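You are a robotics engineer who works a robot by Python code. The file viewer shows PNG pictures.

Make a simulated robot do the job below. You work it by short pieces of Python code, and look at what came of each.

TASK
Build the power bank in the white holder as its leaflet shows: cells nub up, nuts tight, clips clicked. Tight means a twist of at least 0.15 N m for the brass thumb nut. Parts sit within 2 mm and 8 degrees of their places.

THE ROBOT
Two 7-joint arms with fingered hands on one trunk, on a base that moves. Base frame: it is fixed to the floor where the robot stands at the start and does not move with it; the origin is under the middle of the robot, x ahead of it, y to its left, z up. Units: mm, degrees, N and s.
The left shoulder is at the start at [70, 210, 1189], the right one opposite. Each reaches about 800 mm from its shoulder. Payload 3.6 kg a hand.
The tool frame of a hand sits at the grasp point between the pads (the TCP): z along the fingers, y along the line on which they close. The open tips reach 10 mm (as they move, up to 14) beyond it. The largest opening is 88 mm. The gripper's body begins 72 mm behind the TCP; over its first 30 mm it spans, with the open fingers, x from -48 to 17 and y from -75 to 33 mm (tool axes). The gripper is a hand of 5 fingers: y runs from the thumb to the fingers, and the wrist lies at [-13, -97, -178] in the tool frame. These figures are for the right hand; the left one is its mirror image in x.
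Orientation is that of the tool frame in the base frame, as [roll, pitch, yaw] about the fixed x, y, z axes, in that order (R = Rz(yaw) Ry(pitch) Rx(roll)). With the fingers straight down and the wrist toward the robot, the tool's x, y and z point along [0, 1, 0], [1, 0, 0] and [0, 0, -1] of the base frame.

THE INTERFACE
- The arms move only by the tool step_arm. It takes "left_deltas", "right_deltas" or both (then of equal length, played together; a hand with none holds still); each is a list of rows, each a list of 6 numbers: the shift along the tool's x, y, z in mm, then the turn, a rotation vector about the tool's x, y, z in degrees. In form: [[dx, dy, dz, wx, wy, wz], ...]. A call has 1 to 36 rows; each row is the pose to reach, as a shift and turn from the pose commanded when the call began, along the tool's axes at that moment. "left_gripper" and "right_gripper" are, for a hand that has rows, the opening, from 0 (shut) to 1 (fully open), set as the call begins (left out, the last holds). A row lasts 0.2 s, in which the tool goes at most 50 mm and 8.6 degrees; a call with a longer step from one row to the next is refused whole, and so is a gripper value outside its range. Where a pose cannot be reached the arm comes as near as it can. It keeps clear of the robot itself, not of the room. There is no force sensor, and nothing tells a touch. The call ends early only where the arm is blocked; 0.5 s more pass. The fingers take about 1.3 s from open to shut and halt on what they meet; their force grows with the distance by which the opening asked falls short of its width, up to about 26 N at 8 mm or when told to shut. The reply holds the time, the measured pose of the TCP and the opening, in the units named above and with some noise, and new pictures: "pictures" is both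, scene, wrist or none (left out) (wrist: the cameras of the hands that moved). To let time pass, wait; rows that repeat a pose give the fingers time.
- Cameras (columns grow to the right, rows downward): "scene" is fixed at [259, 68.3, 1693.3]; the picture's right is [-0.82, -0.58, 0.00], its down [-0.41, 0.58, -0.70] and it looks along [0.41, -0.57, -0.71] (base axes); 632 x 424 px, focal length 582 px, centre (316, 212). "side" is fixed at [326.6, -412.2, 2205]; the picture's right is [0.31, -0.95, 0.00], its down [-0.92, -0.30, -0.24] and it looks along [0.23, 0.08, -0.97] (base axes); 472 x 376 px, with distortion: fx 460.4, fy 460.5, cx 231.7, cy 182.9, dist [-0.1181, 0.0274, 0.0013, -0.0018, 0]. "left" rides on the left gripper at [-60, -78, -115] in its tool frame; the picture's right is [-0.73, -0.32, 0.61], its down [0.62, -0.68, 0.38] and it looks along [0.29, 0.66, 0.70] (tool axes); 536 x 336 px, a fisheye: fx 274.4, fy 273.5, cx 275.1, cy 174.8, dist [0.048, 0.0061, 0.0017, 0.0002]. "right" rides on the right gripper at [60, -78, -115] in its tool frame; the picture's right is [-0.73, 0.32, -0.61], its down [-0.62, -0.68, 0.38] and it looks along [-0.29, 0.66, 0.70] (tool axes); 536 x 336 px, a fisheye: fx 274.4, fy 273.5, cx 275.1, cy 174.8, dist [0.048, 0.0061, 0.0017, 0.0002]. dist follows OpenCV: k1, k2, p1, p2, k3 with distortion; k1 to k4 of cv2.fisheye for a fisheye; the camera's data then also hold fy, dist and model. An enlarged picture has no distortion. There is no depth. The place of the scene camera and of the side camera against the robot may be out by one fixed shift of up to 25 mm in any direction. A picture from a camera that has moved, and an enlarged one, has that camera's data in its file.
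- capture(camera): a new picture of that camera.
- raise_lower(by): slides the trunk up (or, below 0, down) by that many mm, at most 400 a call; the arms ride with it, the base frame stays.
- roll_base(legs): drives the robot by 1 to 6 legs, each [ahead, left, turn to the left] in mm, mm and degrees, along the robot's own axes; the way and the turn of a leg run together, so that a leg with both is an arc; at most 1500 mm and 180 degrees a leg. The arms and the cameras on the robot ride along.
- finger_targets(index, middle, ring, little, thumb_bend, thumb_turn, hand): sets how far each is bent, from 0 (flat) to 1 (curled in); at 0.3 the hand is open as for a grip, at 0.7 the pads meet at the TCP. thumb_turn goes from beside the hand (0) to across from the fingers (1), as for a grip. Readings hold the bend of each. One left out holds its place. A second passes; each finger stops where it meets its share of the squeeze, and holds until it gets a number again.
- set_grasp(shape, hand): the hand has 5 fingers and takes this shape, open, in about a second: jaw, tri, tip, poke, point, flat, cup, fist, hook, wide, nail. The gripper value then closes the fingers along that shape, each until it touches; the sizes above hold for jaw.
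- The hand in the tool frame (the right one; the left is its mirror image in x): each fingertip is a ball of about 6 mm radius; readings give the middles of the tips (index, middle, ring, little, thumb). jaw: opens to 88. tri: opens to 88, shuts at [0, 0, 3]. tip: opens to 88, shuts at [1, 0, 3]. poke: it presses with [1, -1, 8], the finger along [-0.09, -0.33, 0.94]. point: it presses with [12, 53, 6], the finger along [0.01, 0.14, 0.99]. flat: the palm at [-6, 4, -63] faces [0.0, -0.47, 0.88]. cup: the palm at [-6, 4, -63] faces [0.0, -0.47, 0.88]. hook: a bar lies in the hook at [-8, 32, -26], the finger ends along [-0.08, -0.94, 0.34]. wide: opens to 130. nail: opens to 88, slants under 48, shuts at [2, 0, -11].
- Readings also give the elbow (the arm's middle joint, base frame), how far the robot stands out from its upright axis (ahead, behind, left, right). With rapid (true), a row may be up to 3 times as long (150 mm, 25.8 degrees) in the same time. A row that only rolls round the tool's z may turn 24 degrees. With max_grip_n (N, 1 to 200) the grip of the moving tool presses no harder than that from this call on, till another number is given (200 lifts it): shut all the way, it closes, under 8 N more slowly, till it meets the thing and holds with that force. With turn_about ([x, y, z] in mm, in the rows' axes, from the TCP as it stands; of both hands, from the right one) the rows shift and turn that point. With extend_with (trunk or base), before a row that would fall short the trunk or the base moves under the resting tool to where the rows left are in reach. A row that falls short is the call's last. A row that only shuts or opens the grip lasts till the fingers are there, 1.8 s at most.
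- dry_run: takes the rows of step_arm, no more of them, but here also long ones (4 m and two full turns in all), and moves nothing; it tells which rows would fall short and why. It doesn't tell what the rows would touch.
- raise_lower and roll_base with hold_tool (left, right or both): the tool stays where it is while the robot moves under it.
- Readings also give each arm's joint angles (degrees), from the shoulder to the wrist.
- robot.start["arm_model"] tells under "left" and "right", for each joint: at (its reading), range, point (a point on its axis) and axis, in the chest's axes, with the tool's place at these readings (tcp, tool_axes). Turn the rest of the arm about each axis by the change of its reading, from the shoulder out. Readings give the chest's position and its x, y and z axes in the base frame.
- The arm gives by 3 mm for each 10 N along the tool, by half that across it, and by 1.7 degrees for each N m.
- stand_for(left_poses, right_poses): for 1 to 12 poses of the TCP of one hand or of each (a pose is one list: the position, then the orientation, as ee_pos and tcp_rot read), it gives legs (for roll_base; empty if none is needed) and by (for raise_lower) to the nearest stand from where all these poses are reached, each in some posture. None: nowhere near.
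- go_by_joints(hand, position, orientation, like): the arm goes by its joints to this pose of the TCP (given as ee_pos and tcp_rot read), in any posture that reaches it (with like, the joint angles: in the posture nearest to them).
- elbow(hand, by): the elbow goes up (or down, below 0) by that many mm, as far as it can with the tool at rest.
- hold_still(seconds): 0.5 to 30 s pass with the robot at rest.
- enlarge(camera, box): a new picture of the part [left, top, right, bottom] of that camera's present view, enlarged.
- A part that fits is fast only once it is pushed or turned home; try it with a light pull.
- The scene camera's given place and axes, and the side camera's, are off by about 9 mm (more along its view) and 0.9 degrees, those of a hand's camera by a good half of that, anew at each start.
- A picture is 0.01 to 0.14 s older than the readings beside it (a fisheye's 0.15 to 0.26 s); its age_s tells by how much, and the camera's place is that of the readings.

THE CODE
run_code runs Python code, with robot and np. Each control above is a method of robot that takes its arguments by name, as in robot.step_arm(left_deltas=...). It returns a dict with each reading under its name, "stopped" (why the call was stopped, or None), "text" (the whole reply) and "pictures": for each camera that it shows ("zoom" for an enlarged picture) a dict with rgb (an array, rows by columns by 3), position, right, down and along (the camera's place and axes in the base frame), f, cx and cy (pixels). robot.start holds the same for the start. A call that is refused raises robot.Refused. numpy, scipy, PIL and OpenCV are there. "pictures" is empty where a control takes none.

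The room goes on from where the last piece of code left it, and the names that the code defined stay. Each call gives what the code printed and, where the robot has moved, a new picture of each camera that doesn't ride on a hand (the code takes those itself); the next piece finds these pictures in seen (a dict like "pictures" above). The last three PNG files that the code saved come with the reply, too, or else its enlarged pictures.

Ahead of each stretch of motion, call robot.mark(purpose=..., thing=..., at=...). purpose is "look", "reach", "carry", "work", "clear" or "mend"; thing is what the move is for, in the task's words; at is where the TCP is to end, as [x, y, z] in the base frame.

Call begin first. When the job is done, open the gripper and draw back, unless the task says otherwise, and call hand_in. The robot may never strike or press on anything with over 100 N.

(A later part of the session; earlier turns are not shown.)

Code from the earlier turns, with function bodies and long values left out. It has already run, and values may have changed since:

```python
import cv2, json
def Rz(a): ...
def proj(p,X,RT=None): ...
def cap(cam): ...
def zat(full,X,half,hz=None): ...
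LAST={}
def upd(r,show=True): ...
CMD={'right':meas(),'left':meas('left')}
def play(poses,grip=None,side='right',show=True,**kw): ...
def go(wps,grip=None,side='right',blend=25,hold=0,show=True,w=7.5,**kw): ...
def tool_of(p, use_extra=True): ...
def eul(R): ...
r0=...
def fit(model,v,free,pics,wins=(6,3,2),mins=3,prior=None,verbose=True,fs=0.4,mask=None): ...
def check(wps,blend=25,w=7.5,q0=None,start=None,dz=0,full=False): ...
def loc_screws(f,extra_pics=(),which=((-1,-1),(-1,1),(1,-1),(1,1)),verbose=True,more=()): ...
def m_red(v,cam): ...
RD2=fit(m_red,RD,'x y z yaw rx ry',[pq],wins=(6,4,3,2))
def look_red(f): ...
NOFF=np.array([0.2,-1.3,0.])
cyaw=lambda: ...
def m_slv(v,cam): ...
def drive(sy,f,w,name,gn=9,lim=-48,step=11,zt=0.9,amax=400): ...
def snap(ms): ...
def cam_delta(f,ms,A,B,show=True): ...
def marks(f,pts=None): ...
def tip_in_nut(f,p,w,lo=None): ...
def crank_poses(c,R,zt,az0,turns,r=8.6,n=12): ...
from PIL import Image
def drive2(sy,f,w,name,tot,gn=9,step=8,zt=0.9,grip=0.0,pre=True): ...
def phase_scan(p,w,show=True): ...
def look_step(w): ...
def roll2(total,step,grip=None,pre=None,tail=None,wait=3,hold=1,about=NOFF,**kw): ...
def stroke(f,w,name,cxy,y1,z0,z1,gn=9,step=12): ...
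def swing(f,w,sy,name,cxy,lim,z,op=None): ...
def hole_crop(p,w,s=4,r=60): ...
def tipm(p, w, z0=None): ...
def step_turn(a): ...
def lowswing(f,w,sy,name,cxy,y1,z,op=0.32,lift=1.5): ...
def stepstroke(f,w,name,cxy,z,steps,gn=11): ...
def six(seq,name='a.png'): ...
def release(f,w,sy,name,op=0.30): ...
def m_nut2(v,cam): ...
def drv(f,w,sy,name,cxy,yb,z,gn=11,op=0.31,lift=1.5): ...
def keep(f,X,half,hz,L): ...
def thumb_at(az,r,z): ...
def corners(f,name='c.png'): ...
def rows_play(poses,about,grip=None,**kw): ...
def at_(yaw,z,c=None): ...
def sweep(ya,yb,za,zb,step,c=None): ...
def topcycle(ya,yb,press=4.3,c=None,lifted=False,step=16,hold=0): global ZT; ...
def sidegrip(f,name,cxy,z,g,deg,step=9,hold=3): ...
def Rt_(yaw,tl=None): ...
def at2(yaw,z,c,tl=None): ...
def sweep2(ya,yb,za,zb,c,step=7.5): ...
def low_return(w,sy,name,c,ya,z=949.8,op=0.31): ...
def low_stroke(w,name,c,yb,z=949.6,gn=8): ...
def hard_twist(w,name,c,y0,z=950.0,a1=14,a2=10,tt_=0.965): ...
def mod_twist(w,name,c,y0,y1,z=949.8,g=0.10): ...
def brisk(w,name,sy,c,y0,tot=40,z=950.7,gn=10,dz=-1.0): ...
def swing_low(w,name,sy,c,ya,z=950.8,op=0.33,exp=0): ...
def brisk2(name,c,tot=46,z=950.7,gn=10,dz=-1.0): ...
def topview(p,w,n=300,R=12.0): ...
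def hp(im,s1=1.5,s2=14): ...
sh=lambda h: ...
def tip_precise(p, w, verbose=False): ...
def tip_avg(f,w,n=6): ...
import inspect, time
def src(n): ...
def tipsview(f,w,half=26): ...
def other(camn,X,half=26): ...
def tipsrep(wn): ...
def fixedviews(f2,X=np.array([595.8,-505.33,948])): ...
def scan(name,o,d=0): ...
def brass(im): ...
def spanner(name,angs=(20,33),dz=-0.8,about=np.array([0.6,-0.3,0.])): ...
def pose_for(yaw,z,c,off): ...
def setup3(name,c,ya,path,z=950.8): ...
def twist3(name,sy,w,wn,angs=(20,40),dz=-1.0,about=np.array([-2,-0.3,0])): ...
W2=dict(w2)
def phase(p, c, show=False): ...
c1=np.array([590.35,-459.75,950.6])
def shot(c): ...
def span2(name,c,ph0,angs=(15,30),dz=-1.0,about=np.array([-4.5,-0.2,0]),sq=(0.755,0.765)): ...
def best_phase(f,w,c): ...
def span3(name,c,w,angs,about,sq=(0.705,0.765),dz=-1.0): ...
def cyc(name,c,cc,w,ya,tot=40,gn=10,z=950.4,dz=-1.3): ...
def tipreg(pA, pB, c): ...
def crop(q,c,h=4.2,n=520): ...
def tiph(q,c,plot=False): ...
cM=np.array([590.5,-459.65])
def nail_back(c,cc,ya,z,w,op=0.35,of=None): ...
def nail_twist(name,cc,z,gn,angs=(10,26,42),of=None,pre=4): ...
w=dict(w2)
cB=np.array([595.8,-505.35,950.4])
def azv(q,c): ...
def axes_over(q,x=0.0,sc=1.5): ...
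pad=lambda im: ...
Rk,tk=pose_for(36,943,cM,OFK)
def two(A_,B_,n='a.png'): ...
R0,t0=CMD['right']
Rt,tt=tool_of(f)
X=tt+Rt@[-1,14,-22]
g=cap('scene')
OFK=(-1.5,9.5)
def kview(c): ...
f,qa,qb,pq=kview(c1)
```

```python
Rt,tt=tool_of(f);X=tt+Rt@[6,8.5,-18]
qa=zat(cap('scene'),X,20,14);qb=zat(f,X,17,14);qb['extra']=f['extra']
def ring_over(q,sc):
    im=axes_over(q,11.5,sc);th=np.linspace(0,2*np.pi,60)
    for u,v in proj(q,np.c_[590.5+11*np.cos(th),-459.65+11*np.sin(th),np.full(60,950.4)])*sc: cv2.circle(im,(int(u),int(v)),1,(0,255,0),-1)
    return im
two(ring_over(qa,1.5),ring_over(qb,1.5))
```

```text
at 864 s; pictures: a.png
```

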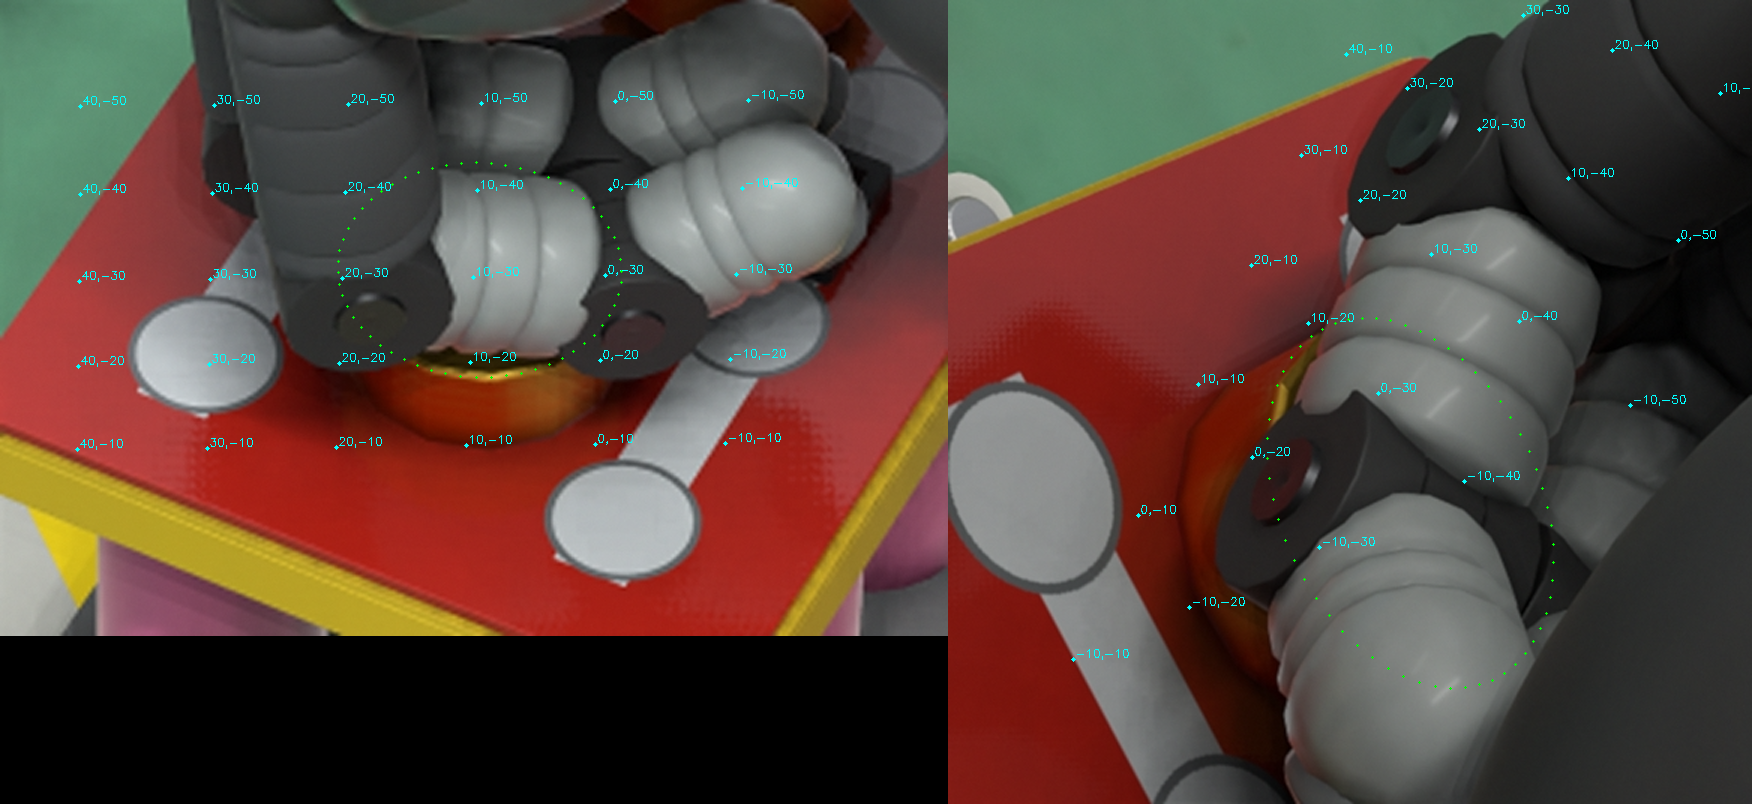

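```python
def rim(c=c1):
    q=zat(cap('scene'),c+[0,0,-2],15,8);return q
def kroll(name,angs,of,hold=2,dz=0.0):
    R0,t0=CMD['right'];ab=np.r_[of,0.];robot.mark(purpose='work',thing=name,at=list(map(float,t0+[0,0,dz])))
    b=list(map(float,R0.T@np.array([0,0,dz])));rows=([b+[0,0,0.]] if dz else [])+[b+[0,0,float(a)] for a in angs];rows+=[rows[-1]]*hold
    r=robot.step_arm(right_deltas=rows,turn_about=list(map(float,ab)));upd(r,False);R=R0@Rz(angs[-1]);CMD['right']=(R,t0+R0@ab+[0,0,dz]-R@ab)
    if r['stopped']: print('STOPPED',r['text'][:300])
r0=rim();kroll('brass thumb nut 1',(20,),(-1.3,9.0));f,qa,qb,pq=kview(c1);r1=rim();six([r0,r1,pq])
```

```text
Traceback (most recent call last):
  File "code312", line 8, in <module>
    r0=rim();kroll('brass thumb nut 1',(20,),(-1.3,9.0));f,qa,qb,pq=kview(c1);r1=rim();six([r0,r1,pq])
             ~~~~~^^^^^^^^^^^^^^^^^^^^^^^^^^^^^^^^^^^^^^
  File "code312", line 6, in kroll
    r=robot.step_arm(right_deltas=rows,turn_about=list(map(float,ab)));upd(r,False);R=R0@Rz(angs[-1]);CMD['right']=(R,t0+R0@ab+[0,0,dz]-R@ab)
Refused: row 1 steps farther than a row can; nothing moved
at 864 s; pictures: scene, side, 3469_zoom.png
```

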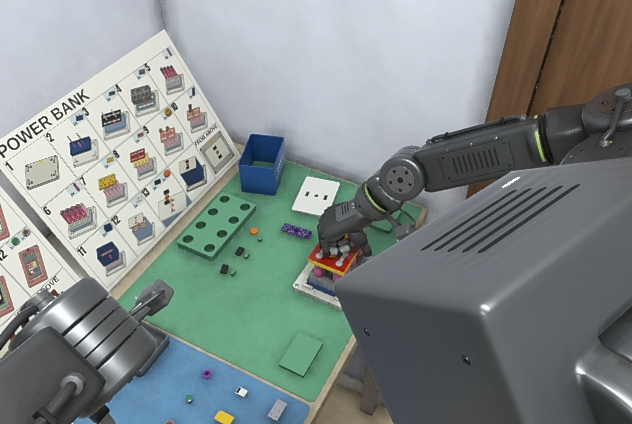

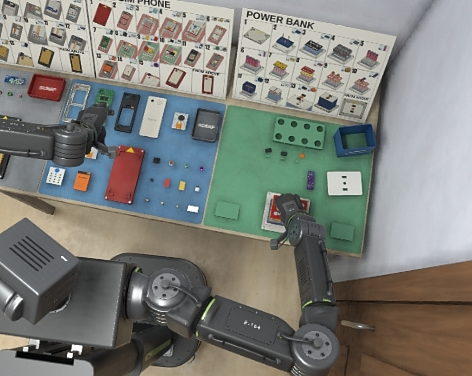

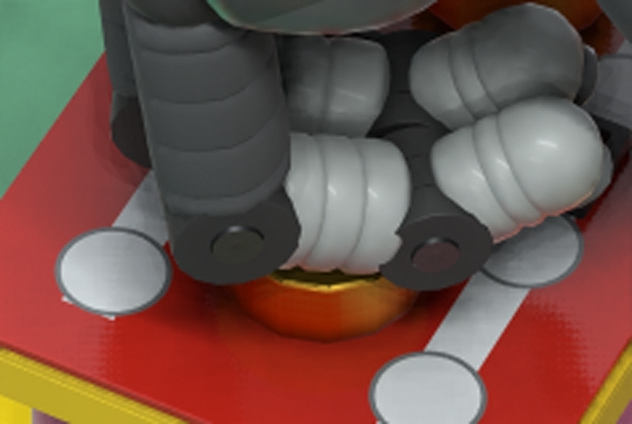

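```python
def kroll(name,angs,of,hold=2,dz=0.0):
    R0,t0=CMD['right'];ab=np.r_[of,0.];robot.mark(purpose='work',thing=name,at=list(map(float,t0+[0,0,dz])))
    b=list(map(float,R0.T@np.array([0,0,dz])));rows=([b+[0,0,0.]] if dz else [])+[b+[0,0,float(a)] for a in angs];rows+=[rows[-1]]*hold
    r=robot.step_arm(right_deltas=rows,turn_about=list(map(float,ab)),rapid=True);upd(r,False);R=R0@Rz(angs[-1]);CMD['right']=(R,t0+R0@ab+[0,0,dz]-R@ab)
    if r['stopped']: print('STOPPED',r['text'][:300])
r0=rim();kroll('brass thumb nut 1',(10,20),(-1.3,9.0));f,qa,qb,pq=kview(c1);r1=rim()
cr=lambda q:dict(rgb=q['rgb'][:,104:528]);six([cr(r0),cr(r1),pq])
```

```text
865.4 tool [ 583.84 -462.2   933.46] err [ 2.88 -1.18  6.46] rot [179.65   0.1  106.02] nut in tool [  0.5   7.  -17.1] [0.89, 0.89, 0.99, 1.0, 0.35, 1.0] [[2.6, -12.9, -30.6], [-9.4, -12.1, -33.2]]
x=593.89(0.06) y=-482.96(0.03) z=941.42(0.06) yaw=6.91(0.04) | n 120 inl 0.80
at 865 s; pictures: scene, side, a.png
```

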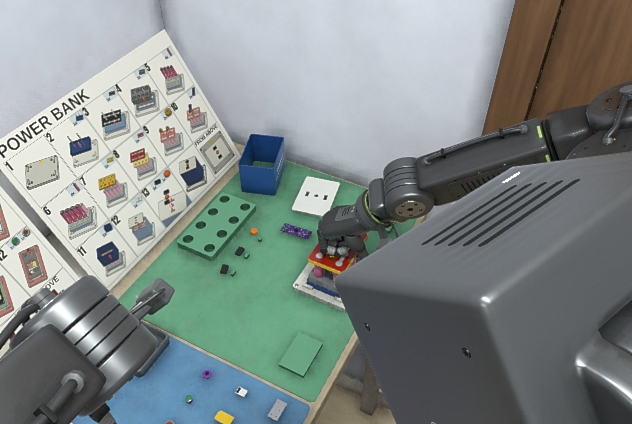

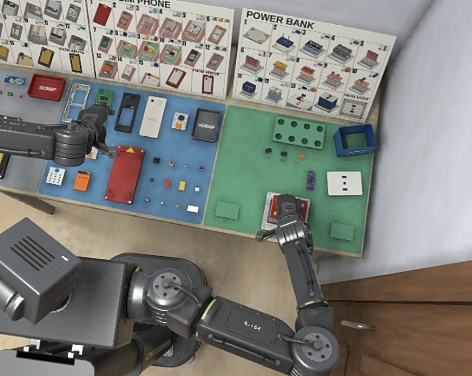

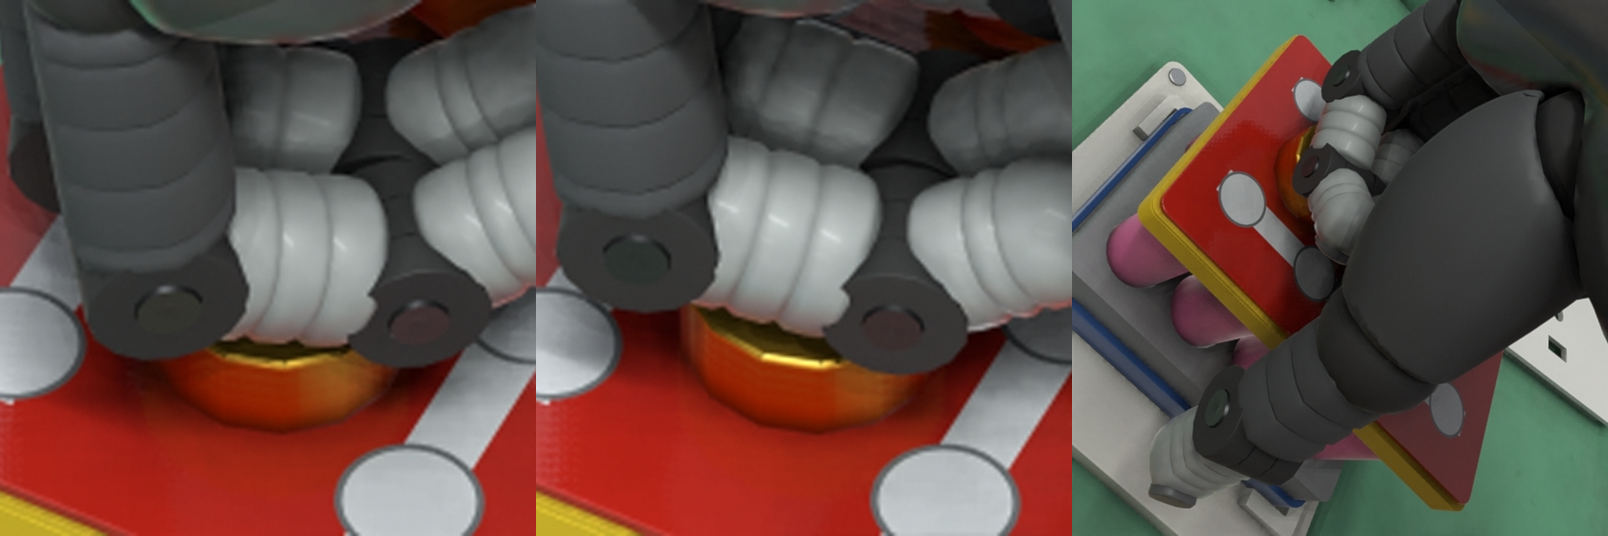

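```python
R0,t0=CMD['right'];cN=np.array([595.7,-505.5]);Rk,tk=pose_for(30,943,cN,OFK)
robot.mark(purpose='work',thing='brass thumb nut 2',at=list(map(float,pose_for(30,925,cN,OFK)[1])))
wps=[(np.r_[t0[:2],945],None,8),(tk+[0,0,2],Rk,14),(tk,Rk,4)]
Q=check(wps,blend=5,w=8)
go(wps,blend=5,w=8,hold=2,show=False)
time.sleep(0.25);f=cap('right');loc_screws(f,verbose=False);print(tool_of(f)[1]-CMD['right'][1],np.round(LAST['right_joint angles']))
q1=zat(f,c1-[0,0,3],17,5);q1['extra']=f['extra'];p,w2=best_phase(f,w,c1);r0=rim(cB);qa=zat(cap('scene'),cB+[0,0,4],26,8);six([p,cr(r0),qa])
```

```text
rows 7 min|q6| 22 max step 19 margin 18 err 0.0 end q [ 67. 114. -96. 112. 113. -28. -38.] elbow [ 253. -586. 1260.]
[ 0.78  1.23 -1.29] [ 66. 114. -95. 113. 113. -28. -38.]
gain -0.0 inl 0.74 xyz [ 590.26 -459.6   950.57] all [(0.72, 0.2), (0.73, -0.0), (0.74, -0.0), (0.74, -0.0)]
at 867 s; pictures: scene, side, a.png
```

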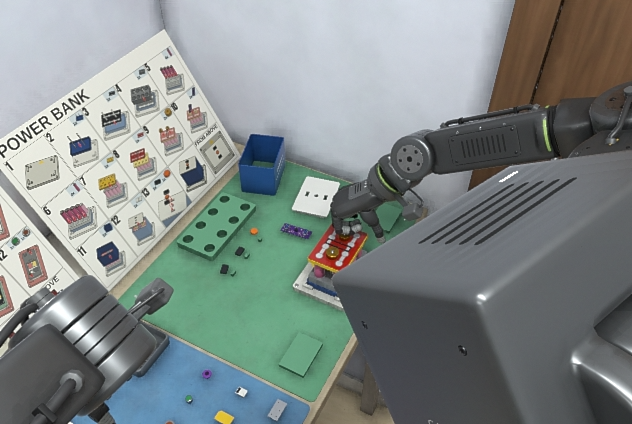

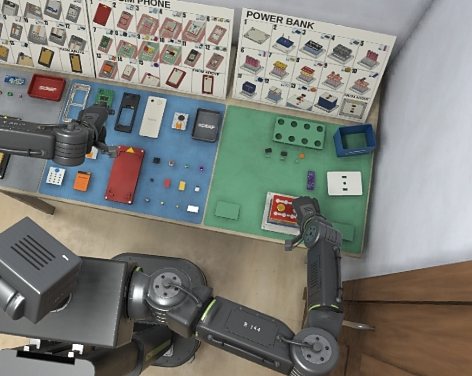

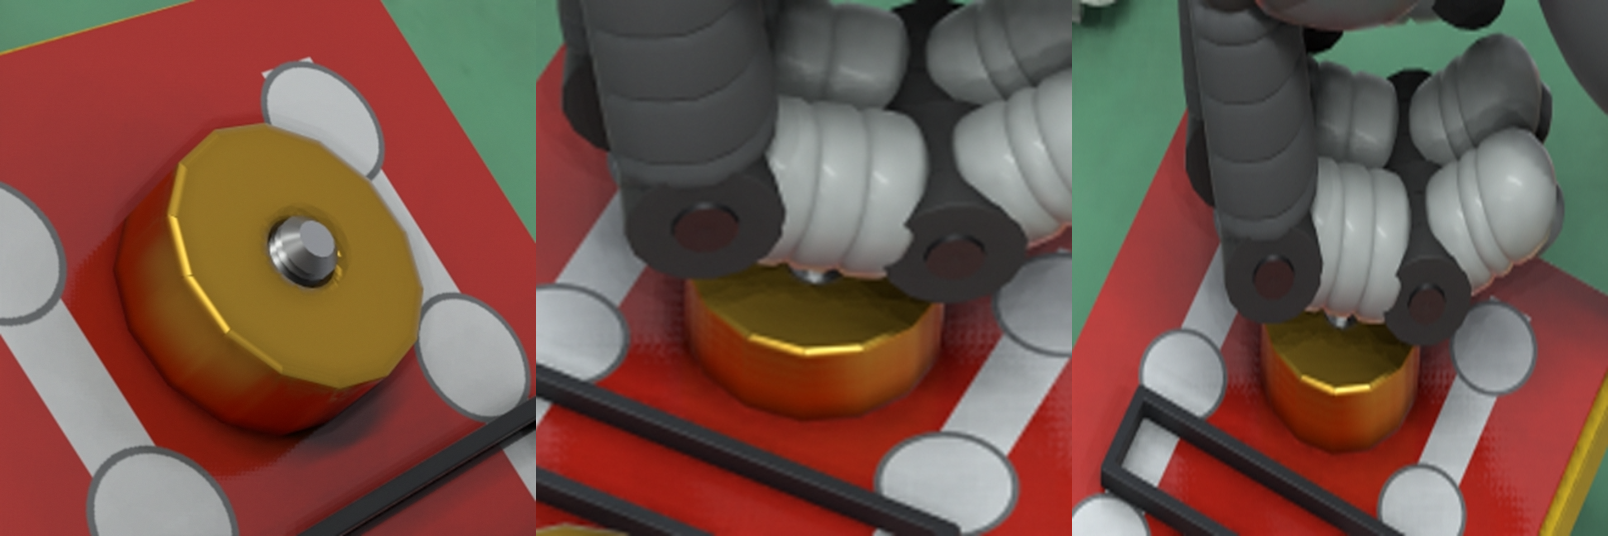

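```python
W1=dict(w2)
robot.mark(purpose='work',thing='brass thumb nut 2',at=list(map(float,pose_for(30,925,cN,OFK)[1])))
play([pose_for(30,z,cN+[-0.5,-0.4],OFK) for z in(938,934,930,927,925,925)],show=False)
f,qa,qb,pq=kview(cB);r0=rim(cB)
kroll('brass thumb nut 2',(12,24),(-1.5,9.2));f,qa,qb,pq=kview(cB);r1=rim(cB);six([cr(r0),cr(r1),pq])
```

```text
869.2 tool [ 587.55 -508.89  933.34] err [1.33 0.46 8.34] rot [179.65   0.59 120.04] nut in tool [ -1.2   9.  -17. ] [0.88, 0.89, 0.99, 1.0, 0.35, 1.0] [[3.2, -13.5, -29.0], [-9.4, -12.0, -31.9]]
x=593.37(0.05) y=-482.86(0.02) z=941.89(0.06) yaw=6.69(0.04) | n 172 inl 0.84
870.6 tool [ 589.45 -506.59  933.01] err [ 3.82 -1.07  8.01] rot [179.56   0.24  96.08] nut in tool [  0.5   6.6 -17.3] [0.89, 0.9, 0.99, 1.0, 0.35, 1.0] [[2.8, -14.0, -31.7], [-5.9, -12.8, -32.0]]
x=593.60(0.05) y=-482.87(0.02) z=941.91(0.07) yaw=6.89(0.04) | n 181 inl 0.79
at 871 s; pictures: scene, side, a.png
```

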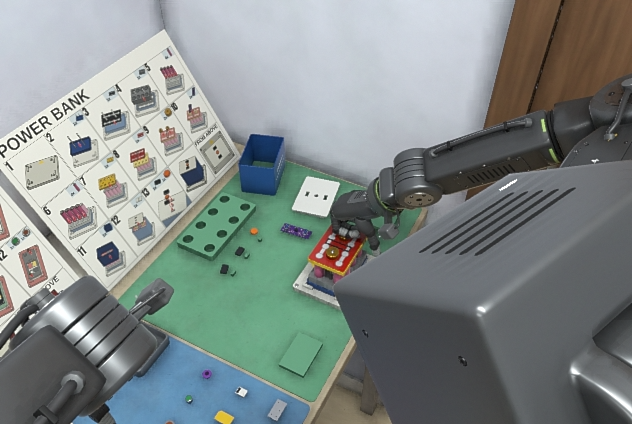

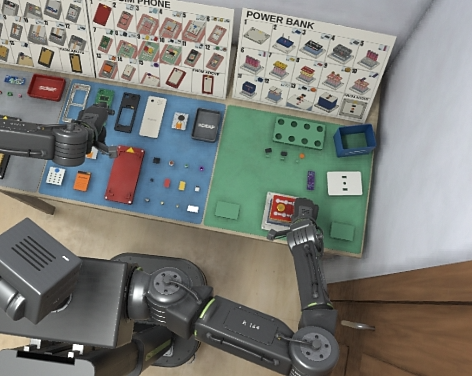

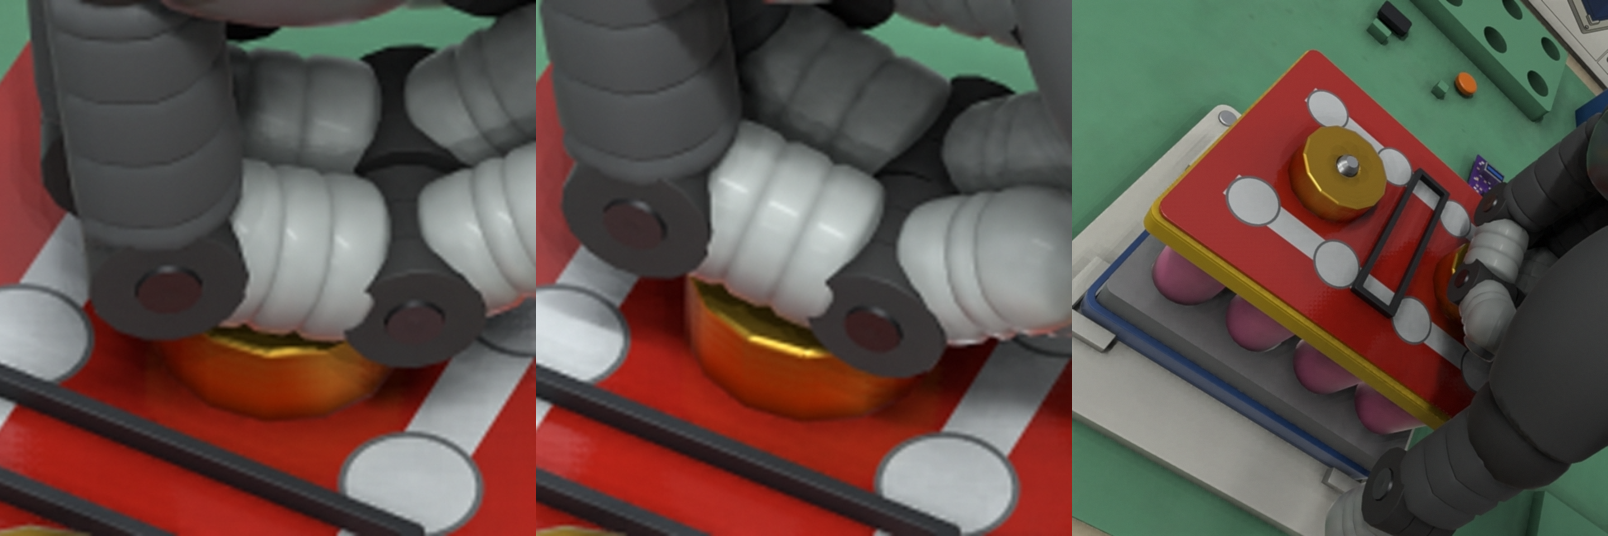

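```python
rs=[r1]
kroll('brass thumb nut 2',(5,10),(-1.5,9.2),dz=-4.5);f,qa,qb,pq=kview(cB);rs.append(rim(cB));e1=tool_of(f)[1]-CMD['right'][1]
Rr=fit(m_red,RD2,'x y z yaw rx ry',[pq],wins=(6,4,3,2))
if abs(Rr['rx'])<0.8 and abs(Rr['ry'])<0.8:
    kroll('brass thumb nut 2',(5,10),(-1.5,9.2));f,qa,qb,pq=kview(cB);rs.append(rim(cB));Rr=fit(m_red,RD2,'x y z yaw rx ry',[pq],wins=(6,4,3,2))
six([cr(q) for q in rs]+[pq])
```

```text
872.2 tool [ 588.21 -505.73  932.8 ] err [ 2.34 -1.81 12.3 ] rot [178.95   0.27  86.31] nut in tool [  0.8   7.9 -17.5] [0.89, 0.9, 0.99, 1.0, 0.35, 1.0] [[3.8, -14.2, -29.8], [-7.8, -10.7, -32.8]]
x=593.56(0.05) y=-482.75(0.02) z=941.76(0.07) yaw=6.93(0.04) | n 189 inl 0.77
x=593.70(0.06) y=-482.77(0.02) z=941.58(0.08) yaw=7.10(0.05) rx=-0.13(0.09) ry=-0.26(0.08) | n 191 inl 0.76
873.6 tool [ 586.07 -504.12  933.21] err [-0.31 -1.75 12.71] rot [179.1   -0.26  76.27] nut in tool [  1.2  10.  -17. ] [0.89, 0.9, 0.99, 1.0, 0.35, 1.0] [[3.1, -13.5, -30.2], [-9.7, -11.0, -33.1]]
x=593.59(0.04) y=-482.88(0.03) z=941.58(0.06) yaw=6.94(0.04) | n 183 inl 0.84
x=593.62(0.05) y=-482.85(0.03) z=941.53(0.07) yaw=7.11(0.05) rx=-0.03(0.09) ry=-0.21(0.09) | n 182 inl 0.88
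at 874 s; pictures: scene, side, a.png
```

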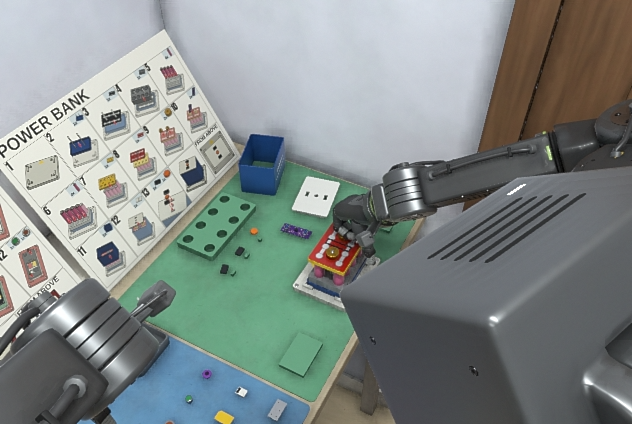

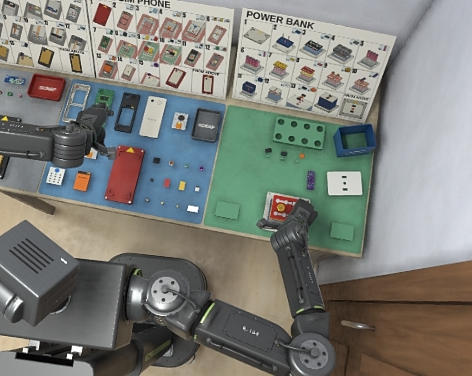

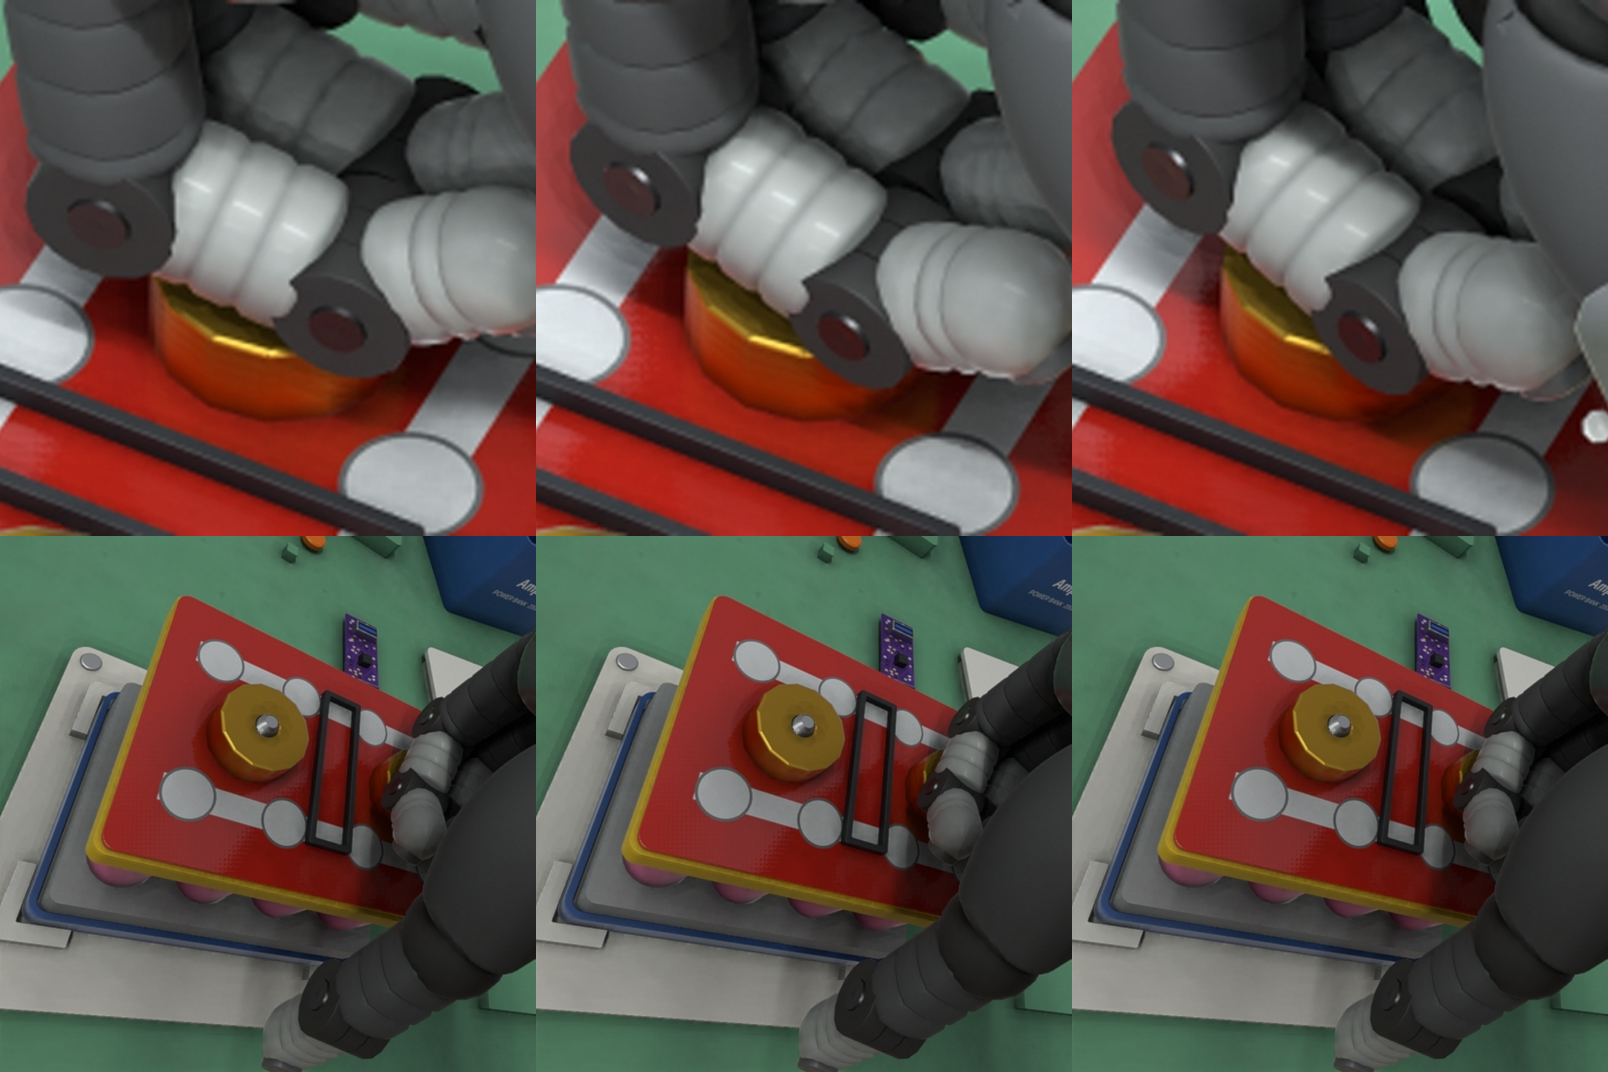

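```python
R0,t0=CMD['right'];c2=np.array([595.25,-505.95]);Ra,ta=at2(22,968,c2)
robot.mark(purpose='reach',thing='brass thumb nut 2',at=list(map(float,at2(22,950.6,c2)[1])))
wps=[(np.r_[t0[:2],946],None,10),(ta,Ra,10)]
Q=check(wps,blend=6,w=8);go(wps,blend=6,w=8,show=False)
upd(robot.set_grasp(shape='tri',hand='right'),False)
play([at2(22,z,c2) for z in(968,967,966,963,958,953.5,950.6,950.6,950.6)],grip=0.33,max_grip_n=10,show=False)
time.sleep(0.25);f=cap('right');loc_screws(f,verbose=False);pa,w=best_phase(f,W2,cB)
def th2(p,c): r=tiph(p,c);return round((r[0]-1.63)*r[2],3)
print('height',th2(pa,cB),tool_of(f)[1]-CMD['right'][1],LAST['right_fingertips'],np.round(LAST['right_joint angles']));six([pa])
```

```text
rows 9 min|q6| 24 max step 20 margin 16 err 0.0 end q [ 61. 115. -87. 116. 103. -28. -18.] elbow [ 249. -582. 1273.]
gain -0.0 inl 0.78 xyz [ 596.21 -505.38  950.02] all [(0.77, -0.0), (0.78, -0.0), (0.74, -0.0), (0.74, -0.0)]
height 2.084 [-0.05 -0.77  0.61] [[7.0, 19.6, 2.9], [-7.9, 19.7, 3.0], [-20.1, -5.4, -46.3], [-31.1, -6.4, -51.5], [0.0, -21.5, 2.4]] [ 60. 115. -89. 116. 102. -24. -18.]
at 881 s; pictures: scene, side, a.png
```

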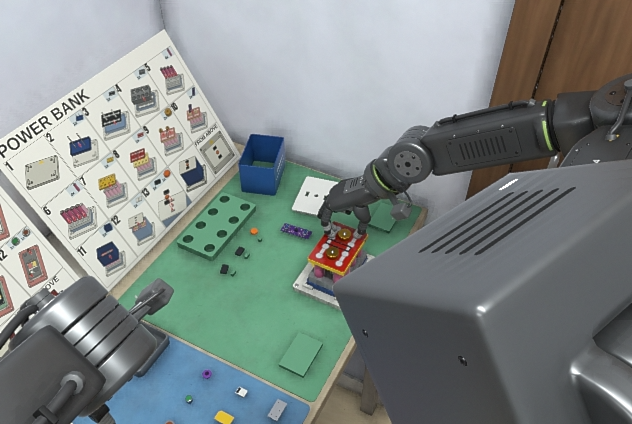

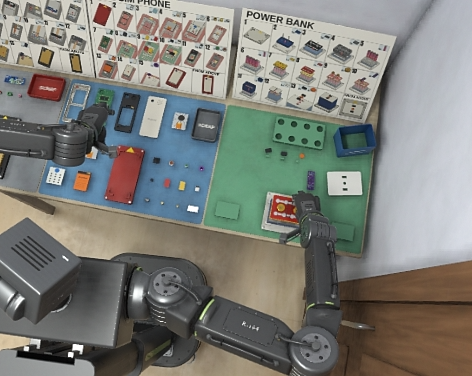

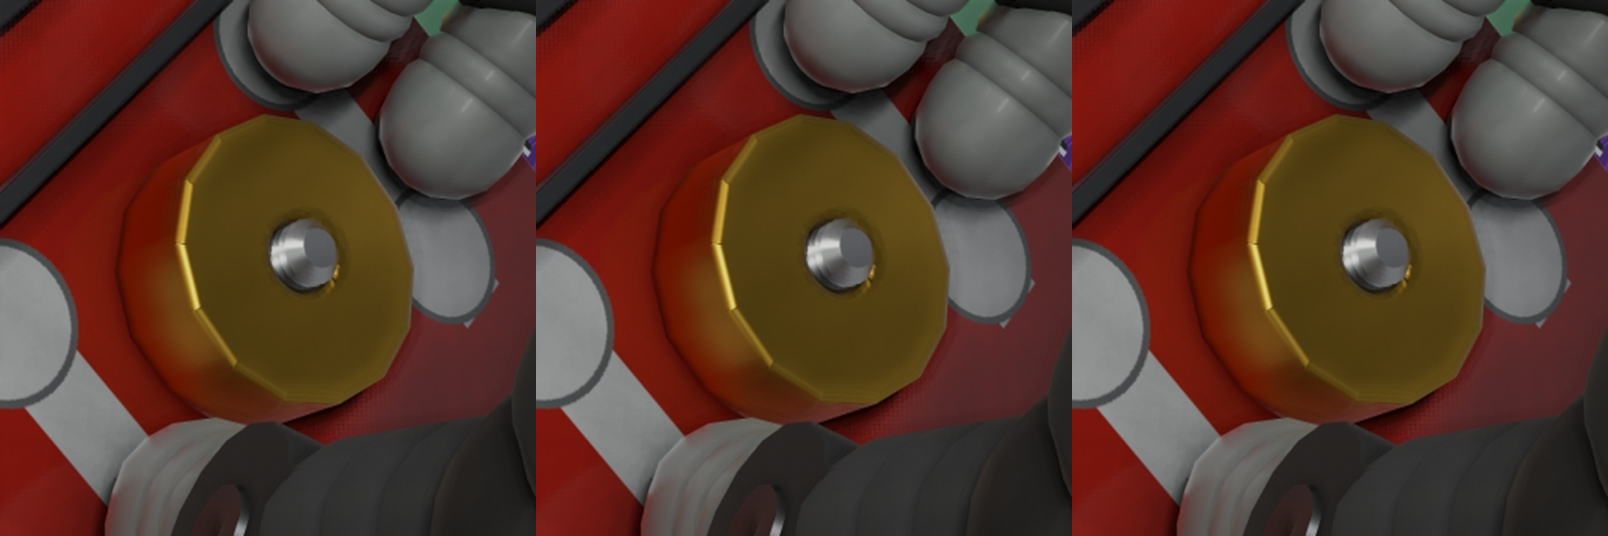

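```python
f,pic,p,w2=cyc('brass thumb nut 2',cB,c2,w,22);print('height',th2(p,cB));w=dict(w2);pq,rl=look_red(f);six([pic,p,pq])
```

```text
883.8 off [-2.3  1.2  1.8] [179.9, -0.4, 72.2] 4.1 [[8.9, 6.6, 3.6], [-8.1, 6.9, 3.6]] [-2.3, -10.7, 3.0]
gain -4.0 inl 0.77 xyz [ 596.21 -505.25  949.8 ] all [(0.76, 21.7), (0.76, 21.7), (0.75, 21.6), (0.77, -4.0)]
err [ 0.04 -0.31  0.37] [ 57. 114. -88. 116. 103. -22. -19.] 887.3
height 2.134
x=593.55(0.05) y=-482.78(0.02) z=941.72(0.07) yaw=6.79(0.04) | n 181 inl 0.80
at 889 s; pictures: scene, side, a.png
```

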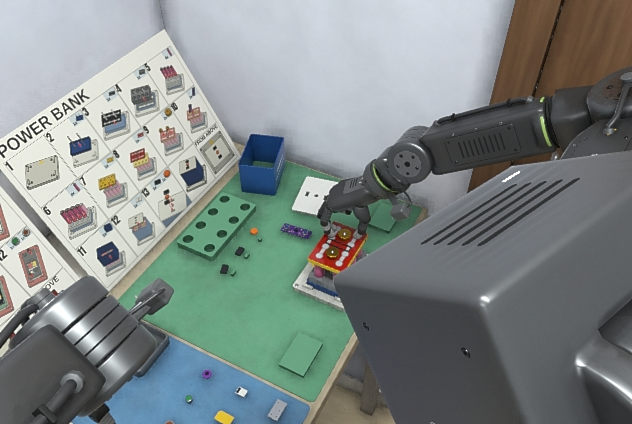

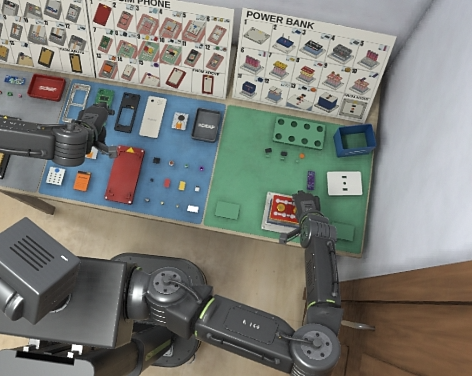

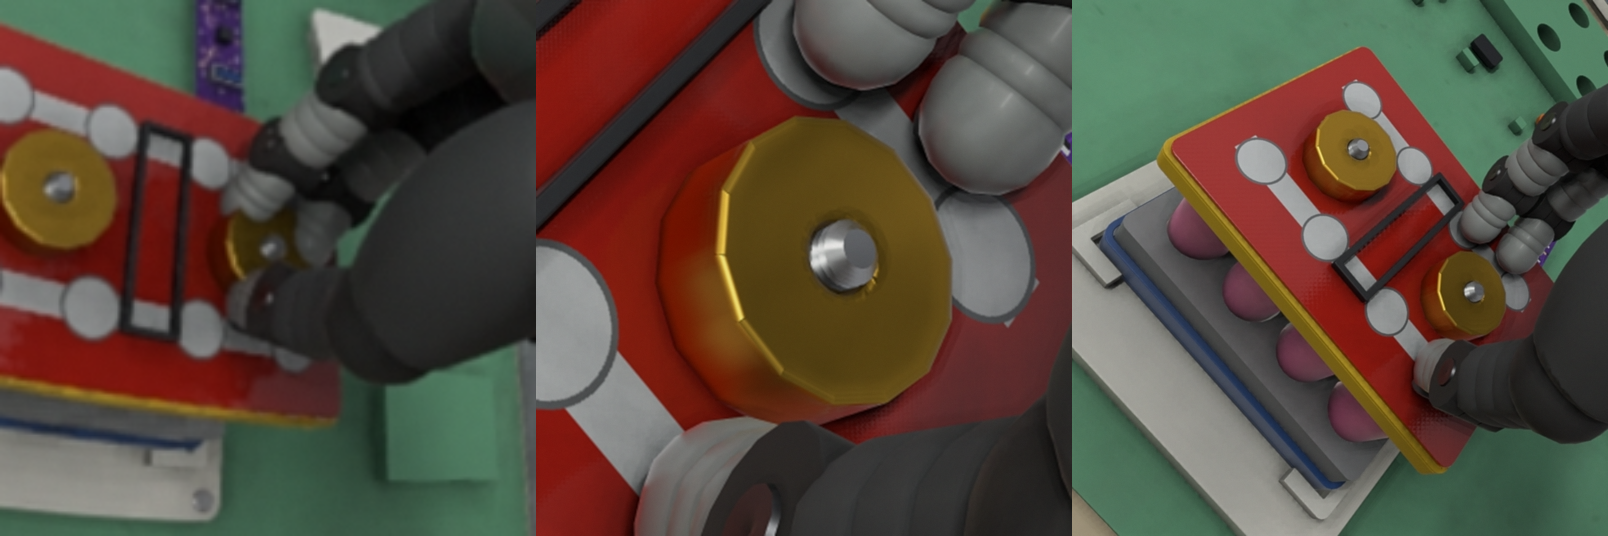

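```python
w['yaw']-=360/14
R0,t0=CMD['right'];robot.mark(purpose='work',thing='brass thumb nut 2',at=list(map(float,t0)))
play([(R0,t0+[0,0,3])],show=False);upd(robot.elbow(hand='right',by=-85),False);print(np.round(LAST['right_joint angles']))
play([(R0,t0+[0,0,1]),(R0,t0)],show=False)
LOG=[(2,0,2.134)];pics=[]
for i in range(3):
    f,pic,p,w2=cyc('brass thumb nut 2',cB,c2,w,22,tot=44);h=th2(p,cB);g=w['yaw']-w2['yaw'];LOG.append((2,round(g,1),h));print('height',h);w=dict(w2);pics+=[pic,p]
pq,rl=look_red(f);six(pics);print(LOG)
```

```text
[  99.  118. -112.  116.   88.  -42.  -15.]
894.6 off [ 0.1 -0.2  1.7] [179.6, 0.0, 68.2] 5.1 [[7.9, 6.4, 2.8], [-7.5, 7.6, 2.9]] [-7.5, -10.0, 0.7]
gain 0.4 inl 0.81 xyz [ 596.18 -505.31  949.95] all [(0.79, 0.4), (0.81, 0.4), (0.81, 0.4), (0.78, 0.4)]
err [ 0.16 -0.03  0.35] [  98.  118. -112.  116.   89.  -41.  -15.] 898.0
height 2.14
906.5 off [0.4 1.5 1.9] [179.5, -0.2, 68.2] 29.2 [[7.0, 20.8, 4.1], [-6.9, 20.8, 3.4]] [0.3, -21.6, 3.0]
gain -0.0 inl 0.77 xyz [ 596.28 -505.52  949.84] all [(0.76, -0.0), (0.77, -0.0), (0.76, 0.0), (0.76, 0.0)]
err [ 0.39 -0.63  0.84] [  95.  117. -110.  116.   90.  -40.  -16.] 909.1
height 2.158
911.7 off [-0.7 -1.1  1.6] [179.7, -0.1, 68.2] 4.8 [[8.0, 8.9, 4.1], [-7.1, 4.7, 1.5]] [-6.2, -8.7, 0.3]
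gain 12.1 inl 0.84 xyz [ 596.16 -505.38  949.67] all [(0.76, 12.3), (0.82, 12.2), (0.84, 12.1), (0.83, 12.2)]
err [0.18 0.3  0.49] [  92.  117. -108.  116.   90.  -38.  -15.] 915.2
height 2.142
x=593.59(0.05) y=-482.93(0.02) z=941.41(0.07) yaw=6.85(0.04) | n 181 inl 0.78
[(2, 0, 2.134), (2, 0.4, np.float64(2.14)), (2, -0.0, np.float64(2.158)), (2, 12.1, np.float64(2.142))]
at 916 s; pictures: scene, side, a.png
```

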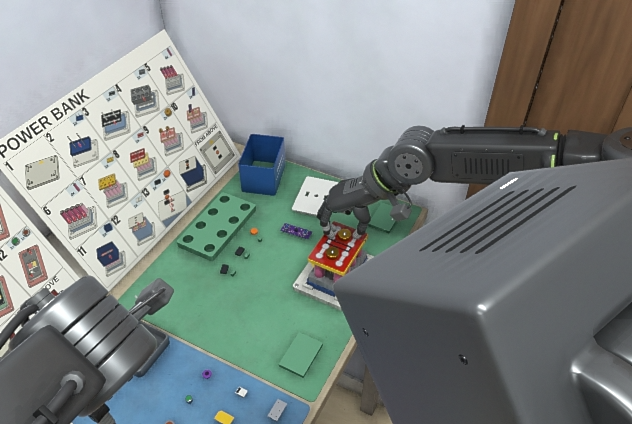

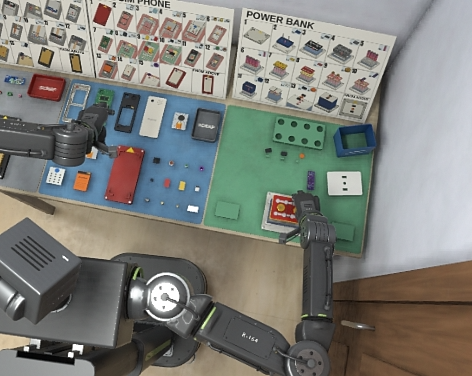

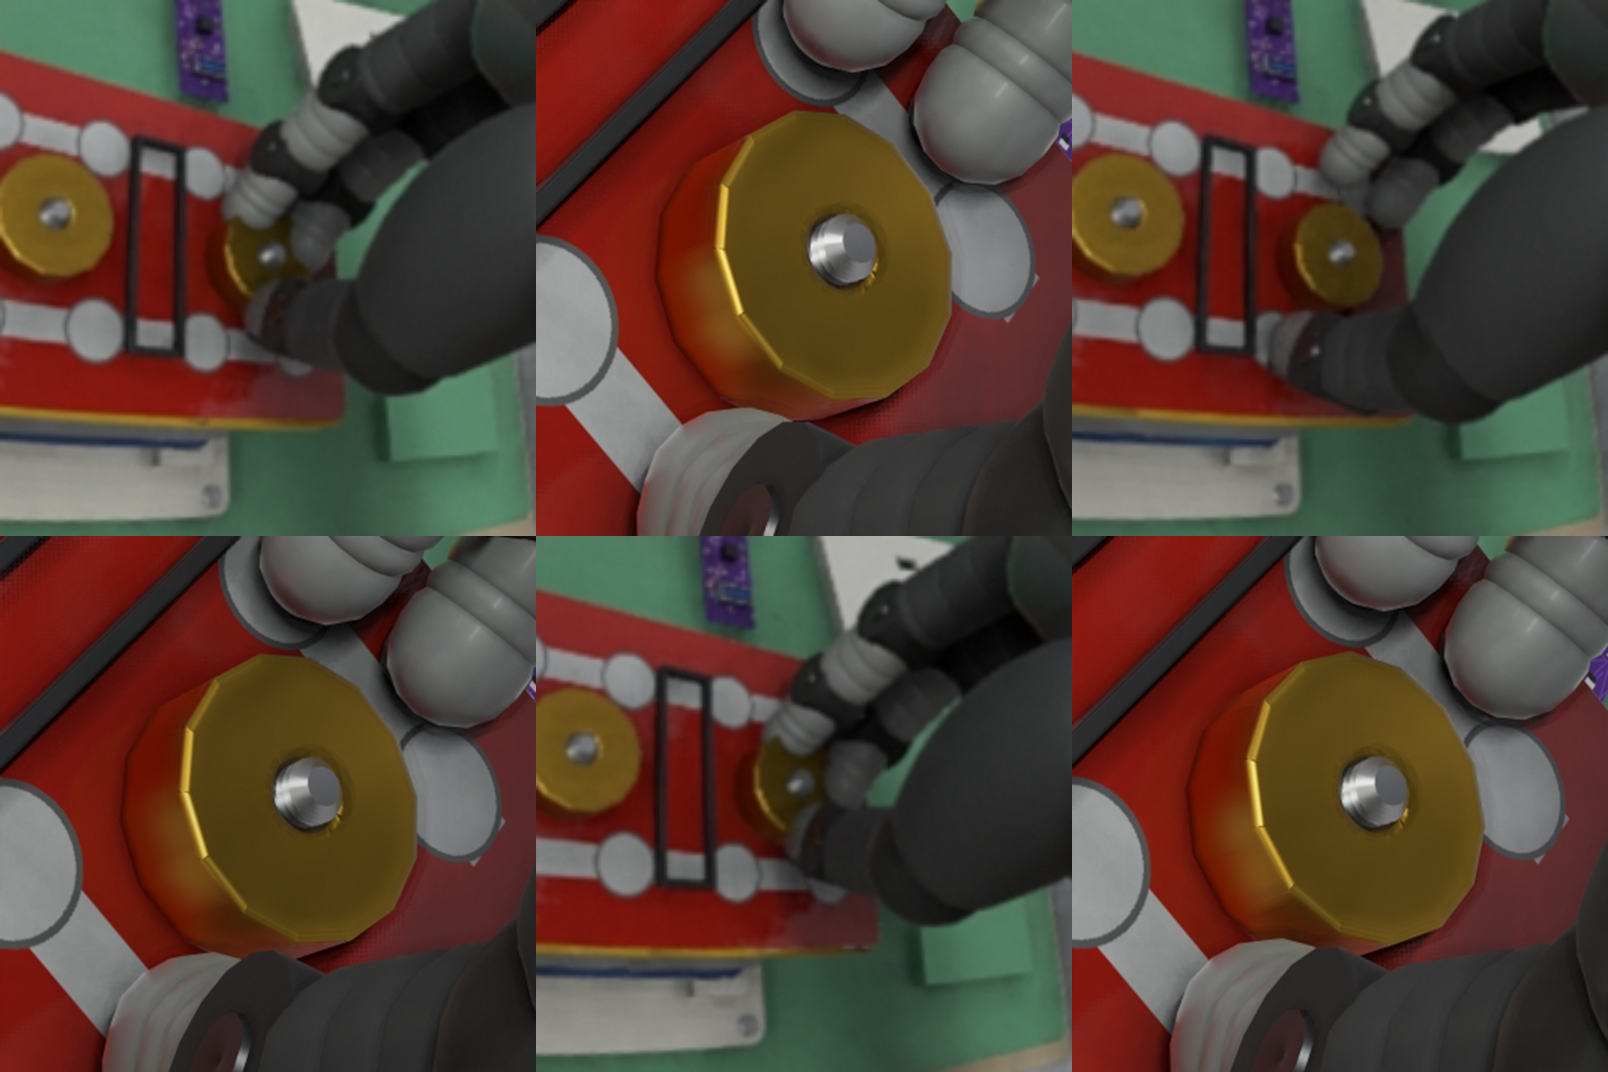

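```python
def cyc2(name,c,cc,w,ya,tot=44,gn=10,z=950.3,dz=-1.2,tt_=0.972):
    y0=cyaw();robot.mark(purpose='work',thing=name,at=list(map(float,at2(y0,z,cc)[1])))
    play([at2(y0,z+0.8,cc)]*2+[at2(y0,z,cc)]*3,grip=0.0,max_grip_n=gn,show=False);T=LAST['right_fingertips'];print(LAST['time'],'closed',LAST['right_opening'],T[0],T[1],T[4]);pic=None
    if 6<LAST['right_opening']<18:
        upd(robot.finger_targets(thumb_turn=tt_,hand='right'),False);T=LAST['right_fingertips'];print(LAST['time'],'thumb',LAST['right_opening'],T[0],T[1],T[4])
        if T[4][1]<-5: pic=spanner(name,angs=(tot/2,tot),dz=dz,about=NOFF)
    R0,t0=CMD['right'];y=cyaw();ps=[(R0,t0+[0,0,h]) for h in(1,2,3,4)]+([at2(y+(ya-y)*a,z+3.2,cc) for a in(0.15,0.35,0.55,0.75,0.92)] if abs(y-ya)>1 else [])+[at2(ya,z+1.6,cc)]+[at2(ya,z+1.0,cc)]*2
    rows_play(ps,NOFF,grip=0.33)
    time.sleep(0.25);f=cap('right');loc_screws(f,verbose=False);p,w2=best_phase(f,w,c);print('height',th2(p,c),'err',(tool_of(f)[1]-CMD['right'][1]).round(2),np.round(LAST['right_joint angles']),LAST['time']);return f,pic or p,p,w2
c2=np.array([595.5,-505.7])
f,pic,p,w2=cyc2('brass thumb nut 2',cB,c2,w,22);w=dict(w2);pq,rl=look_red(f);six([pic,p,pq])
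```

```text
917.8 closed 10.8 [6.7, 10.8, 3.2] [-7.3, 10.5, 3.0] [-0.4, -12.5, 2.2]
918.8 thumb 6.6 [6.6, 10.1, 2.9] [-6.8, 9.2, 2.3] [4.2, -12.7, 2.4]
920.0 [179.8, -0.1, 68.4] 9.8 [0.66, 0.66, 0.98, 0.99, 0.66, 1.0] [[7.4, 11.3, 3.2], [-7.2, 9.3, 3.1], [-1.6, -11.8, 3.6]]
gain 0.3 inl 0.77 xyz [ 596.38 -505.42  949.71] all [(0.77, 0.3), (0.77, 0.3), (0.77, 0.3), (0.75, 0.2)]
height 2.149 err [0.03 0.04 0.42] [  90.  116. -108.  115.   92.  -37.  -16.] 923.5
x=593.82(0.05) y=-482.92(0.02) z=941.43(0.07) yaw=6.79(0.04) | n 177 inl 0.82
at 924 s; pictures: scene, side, a.png
```

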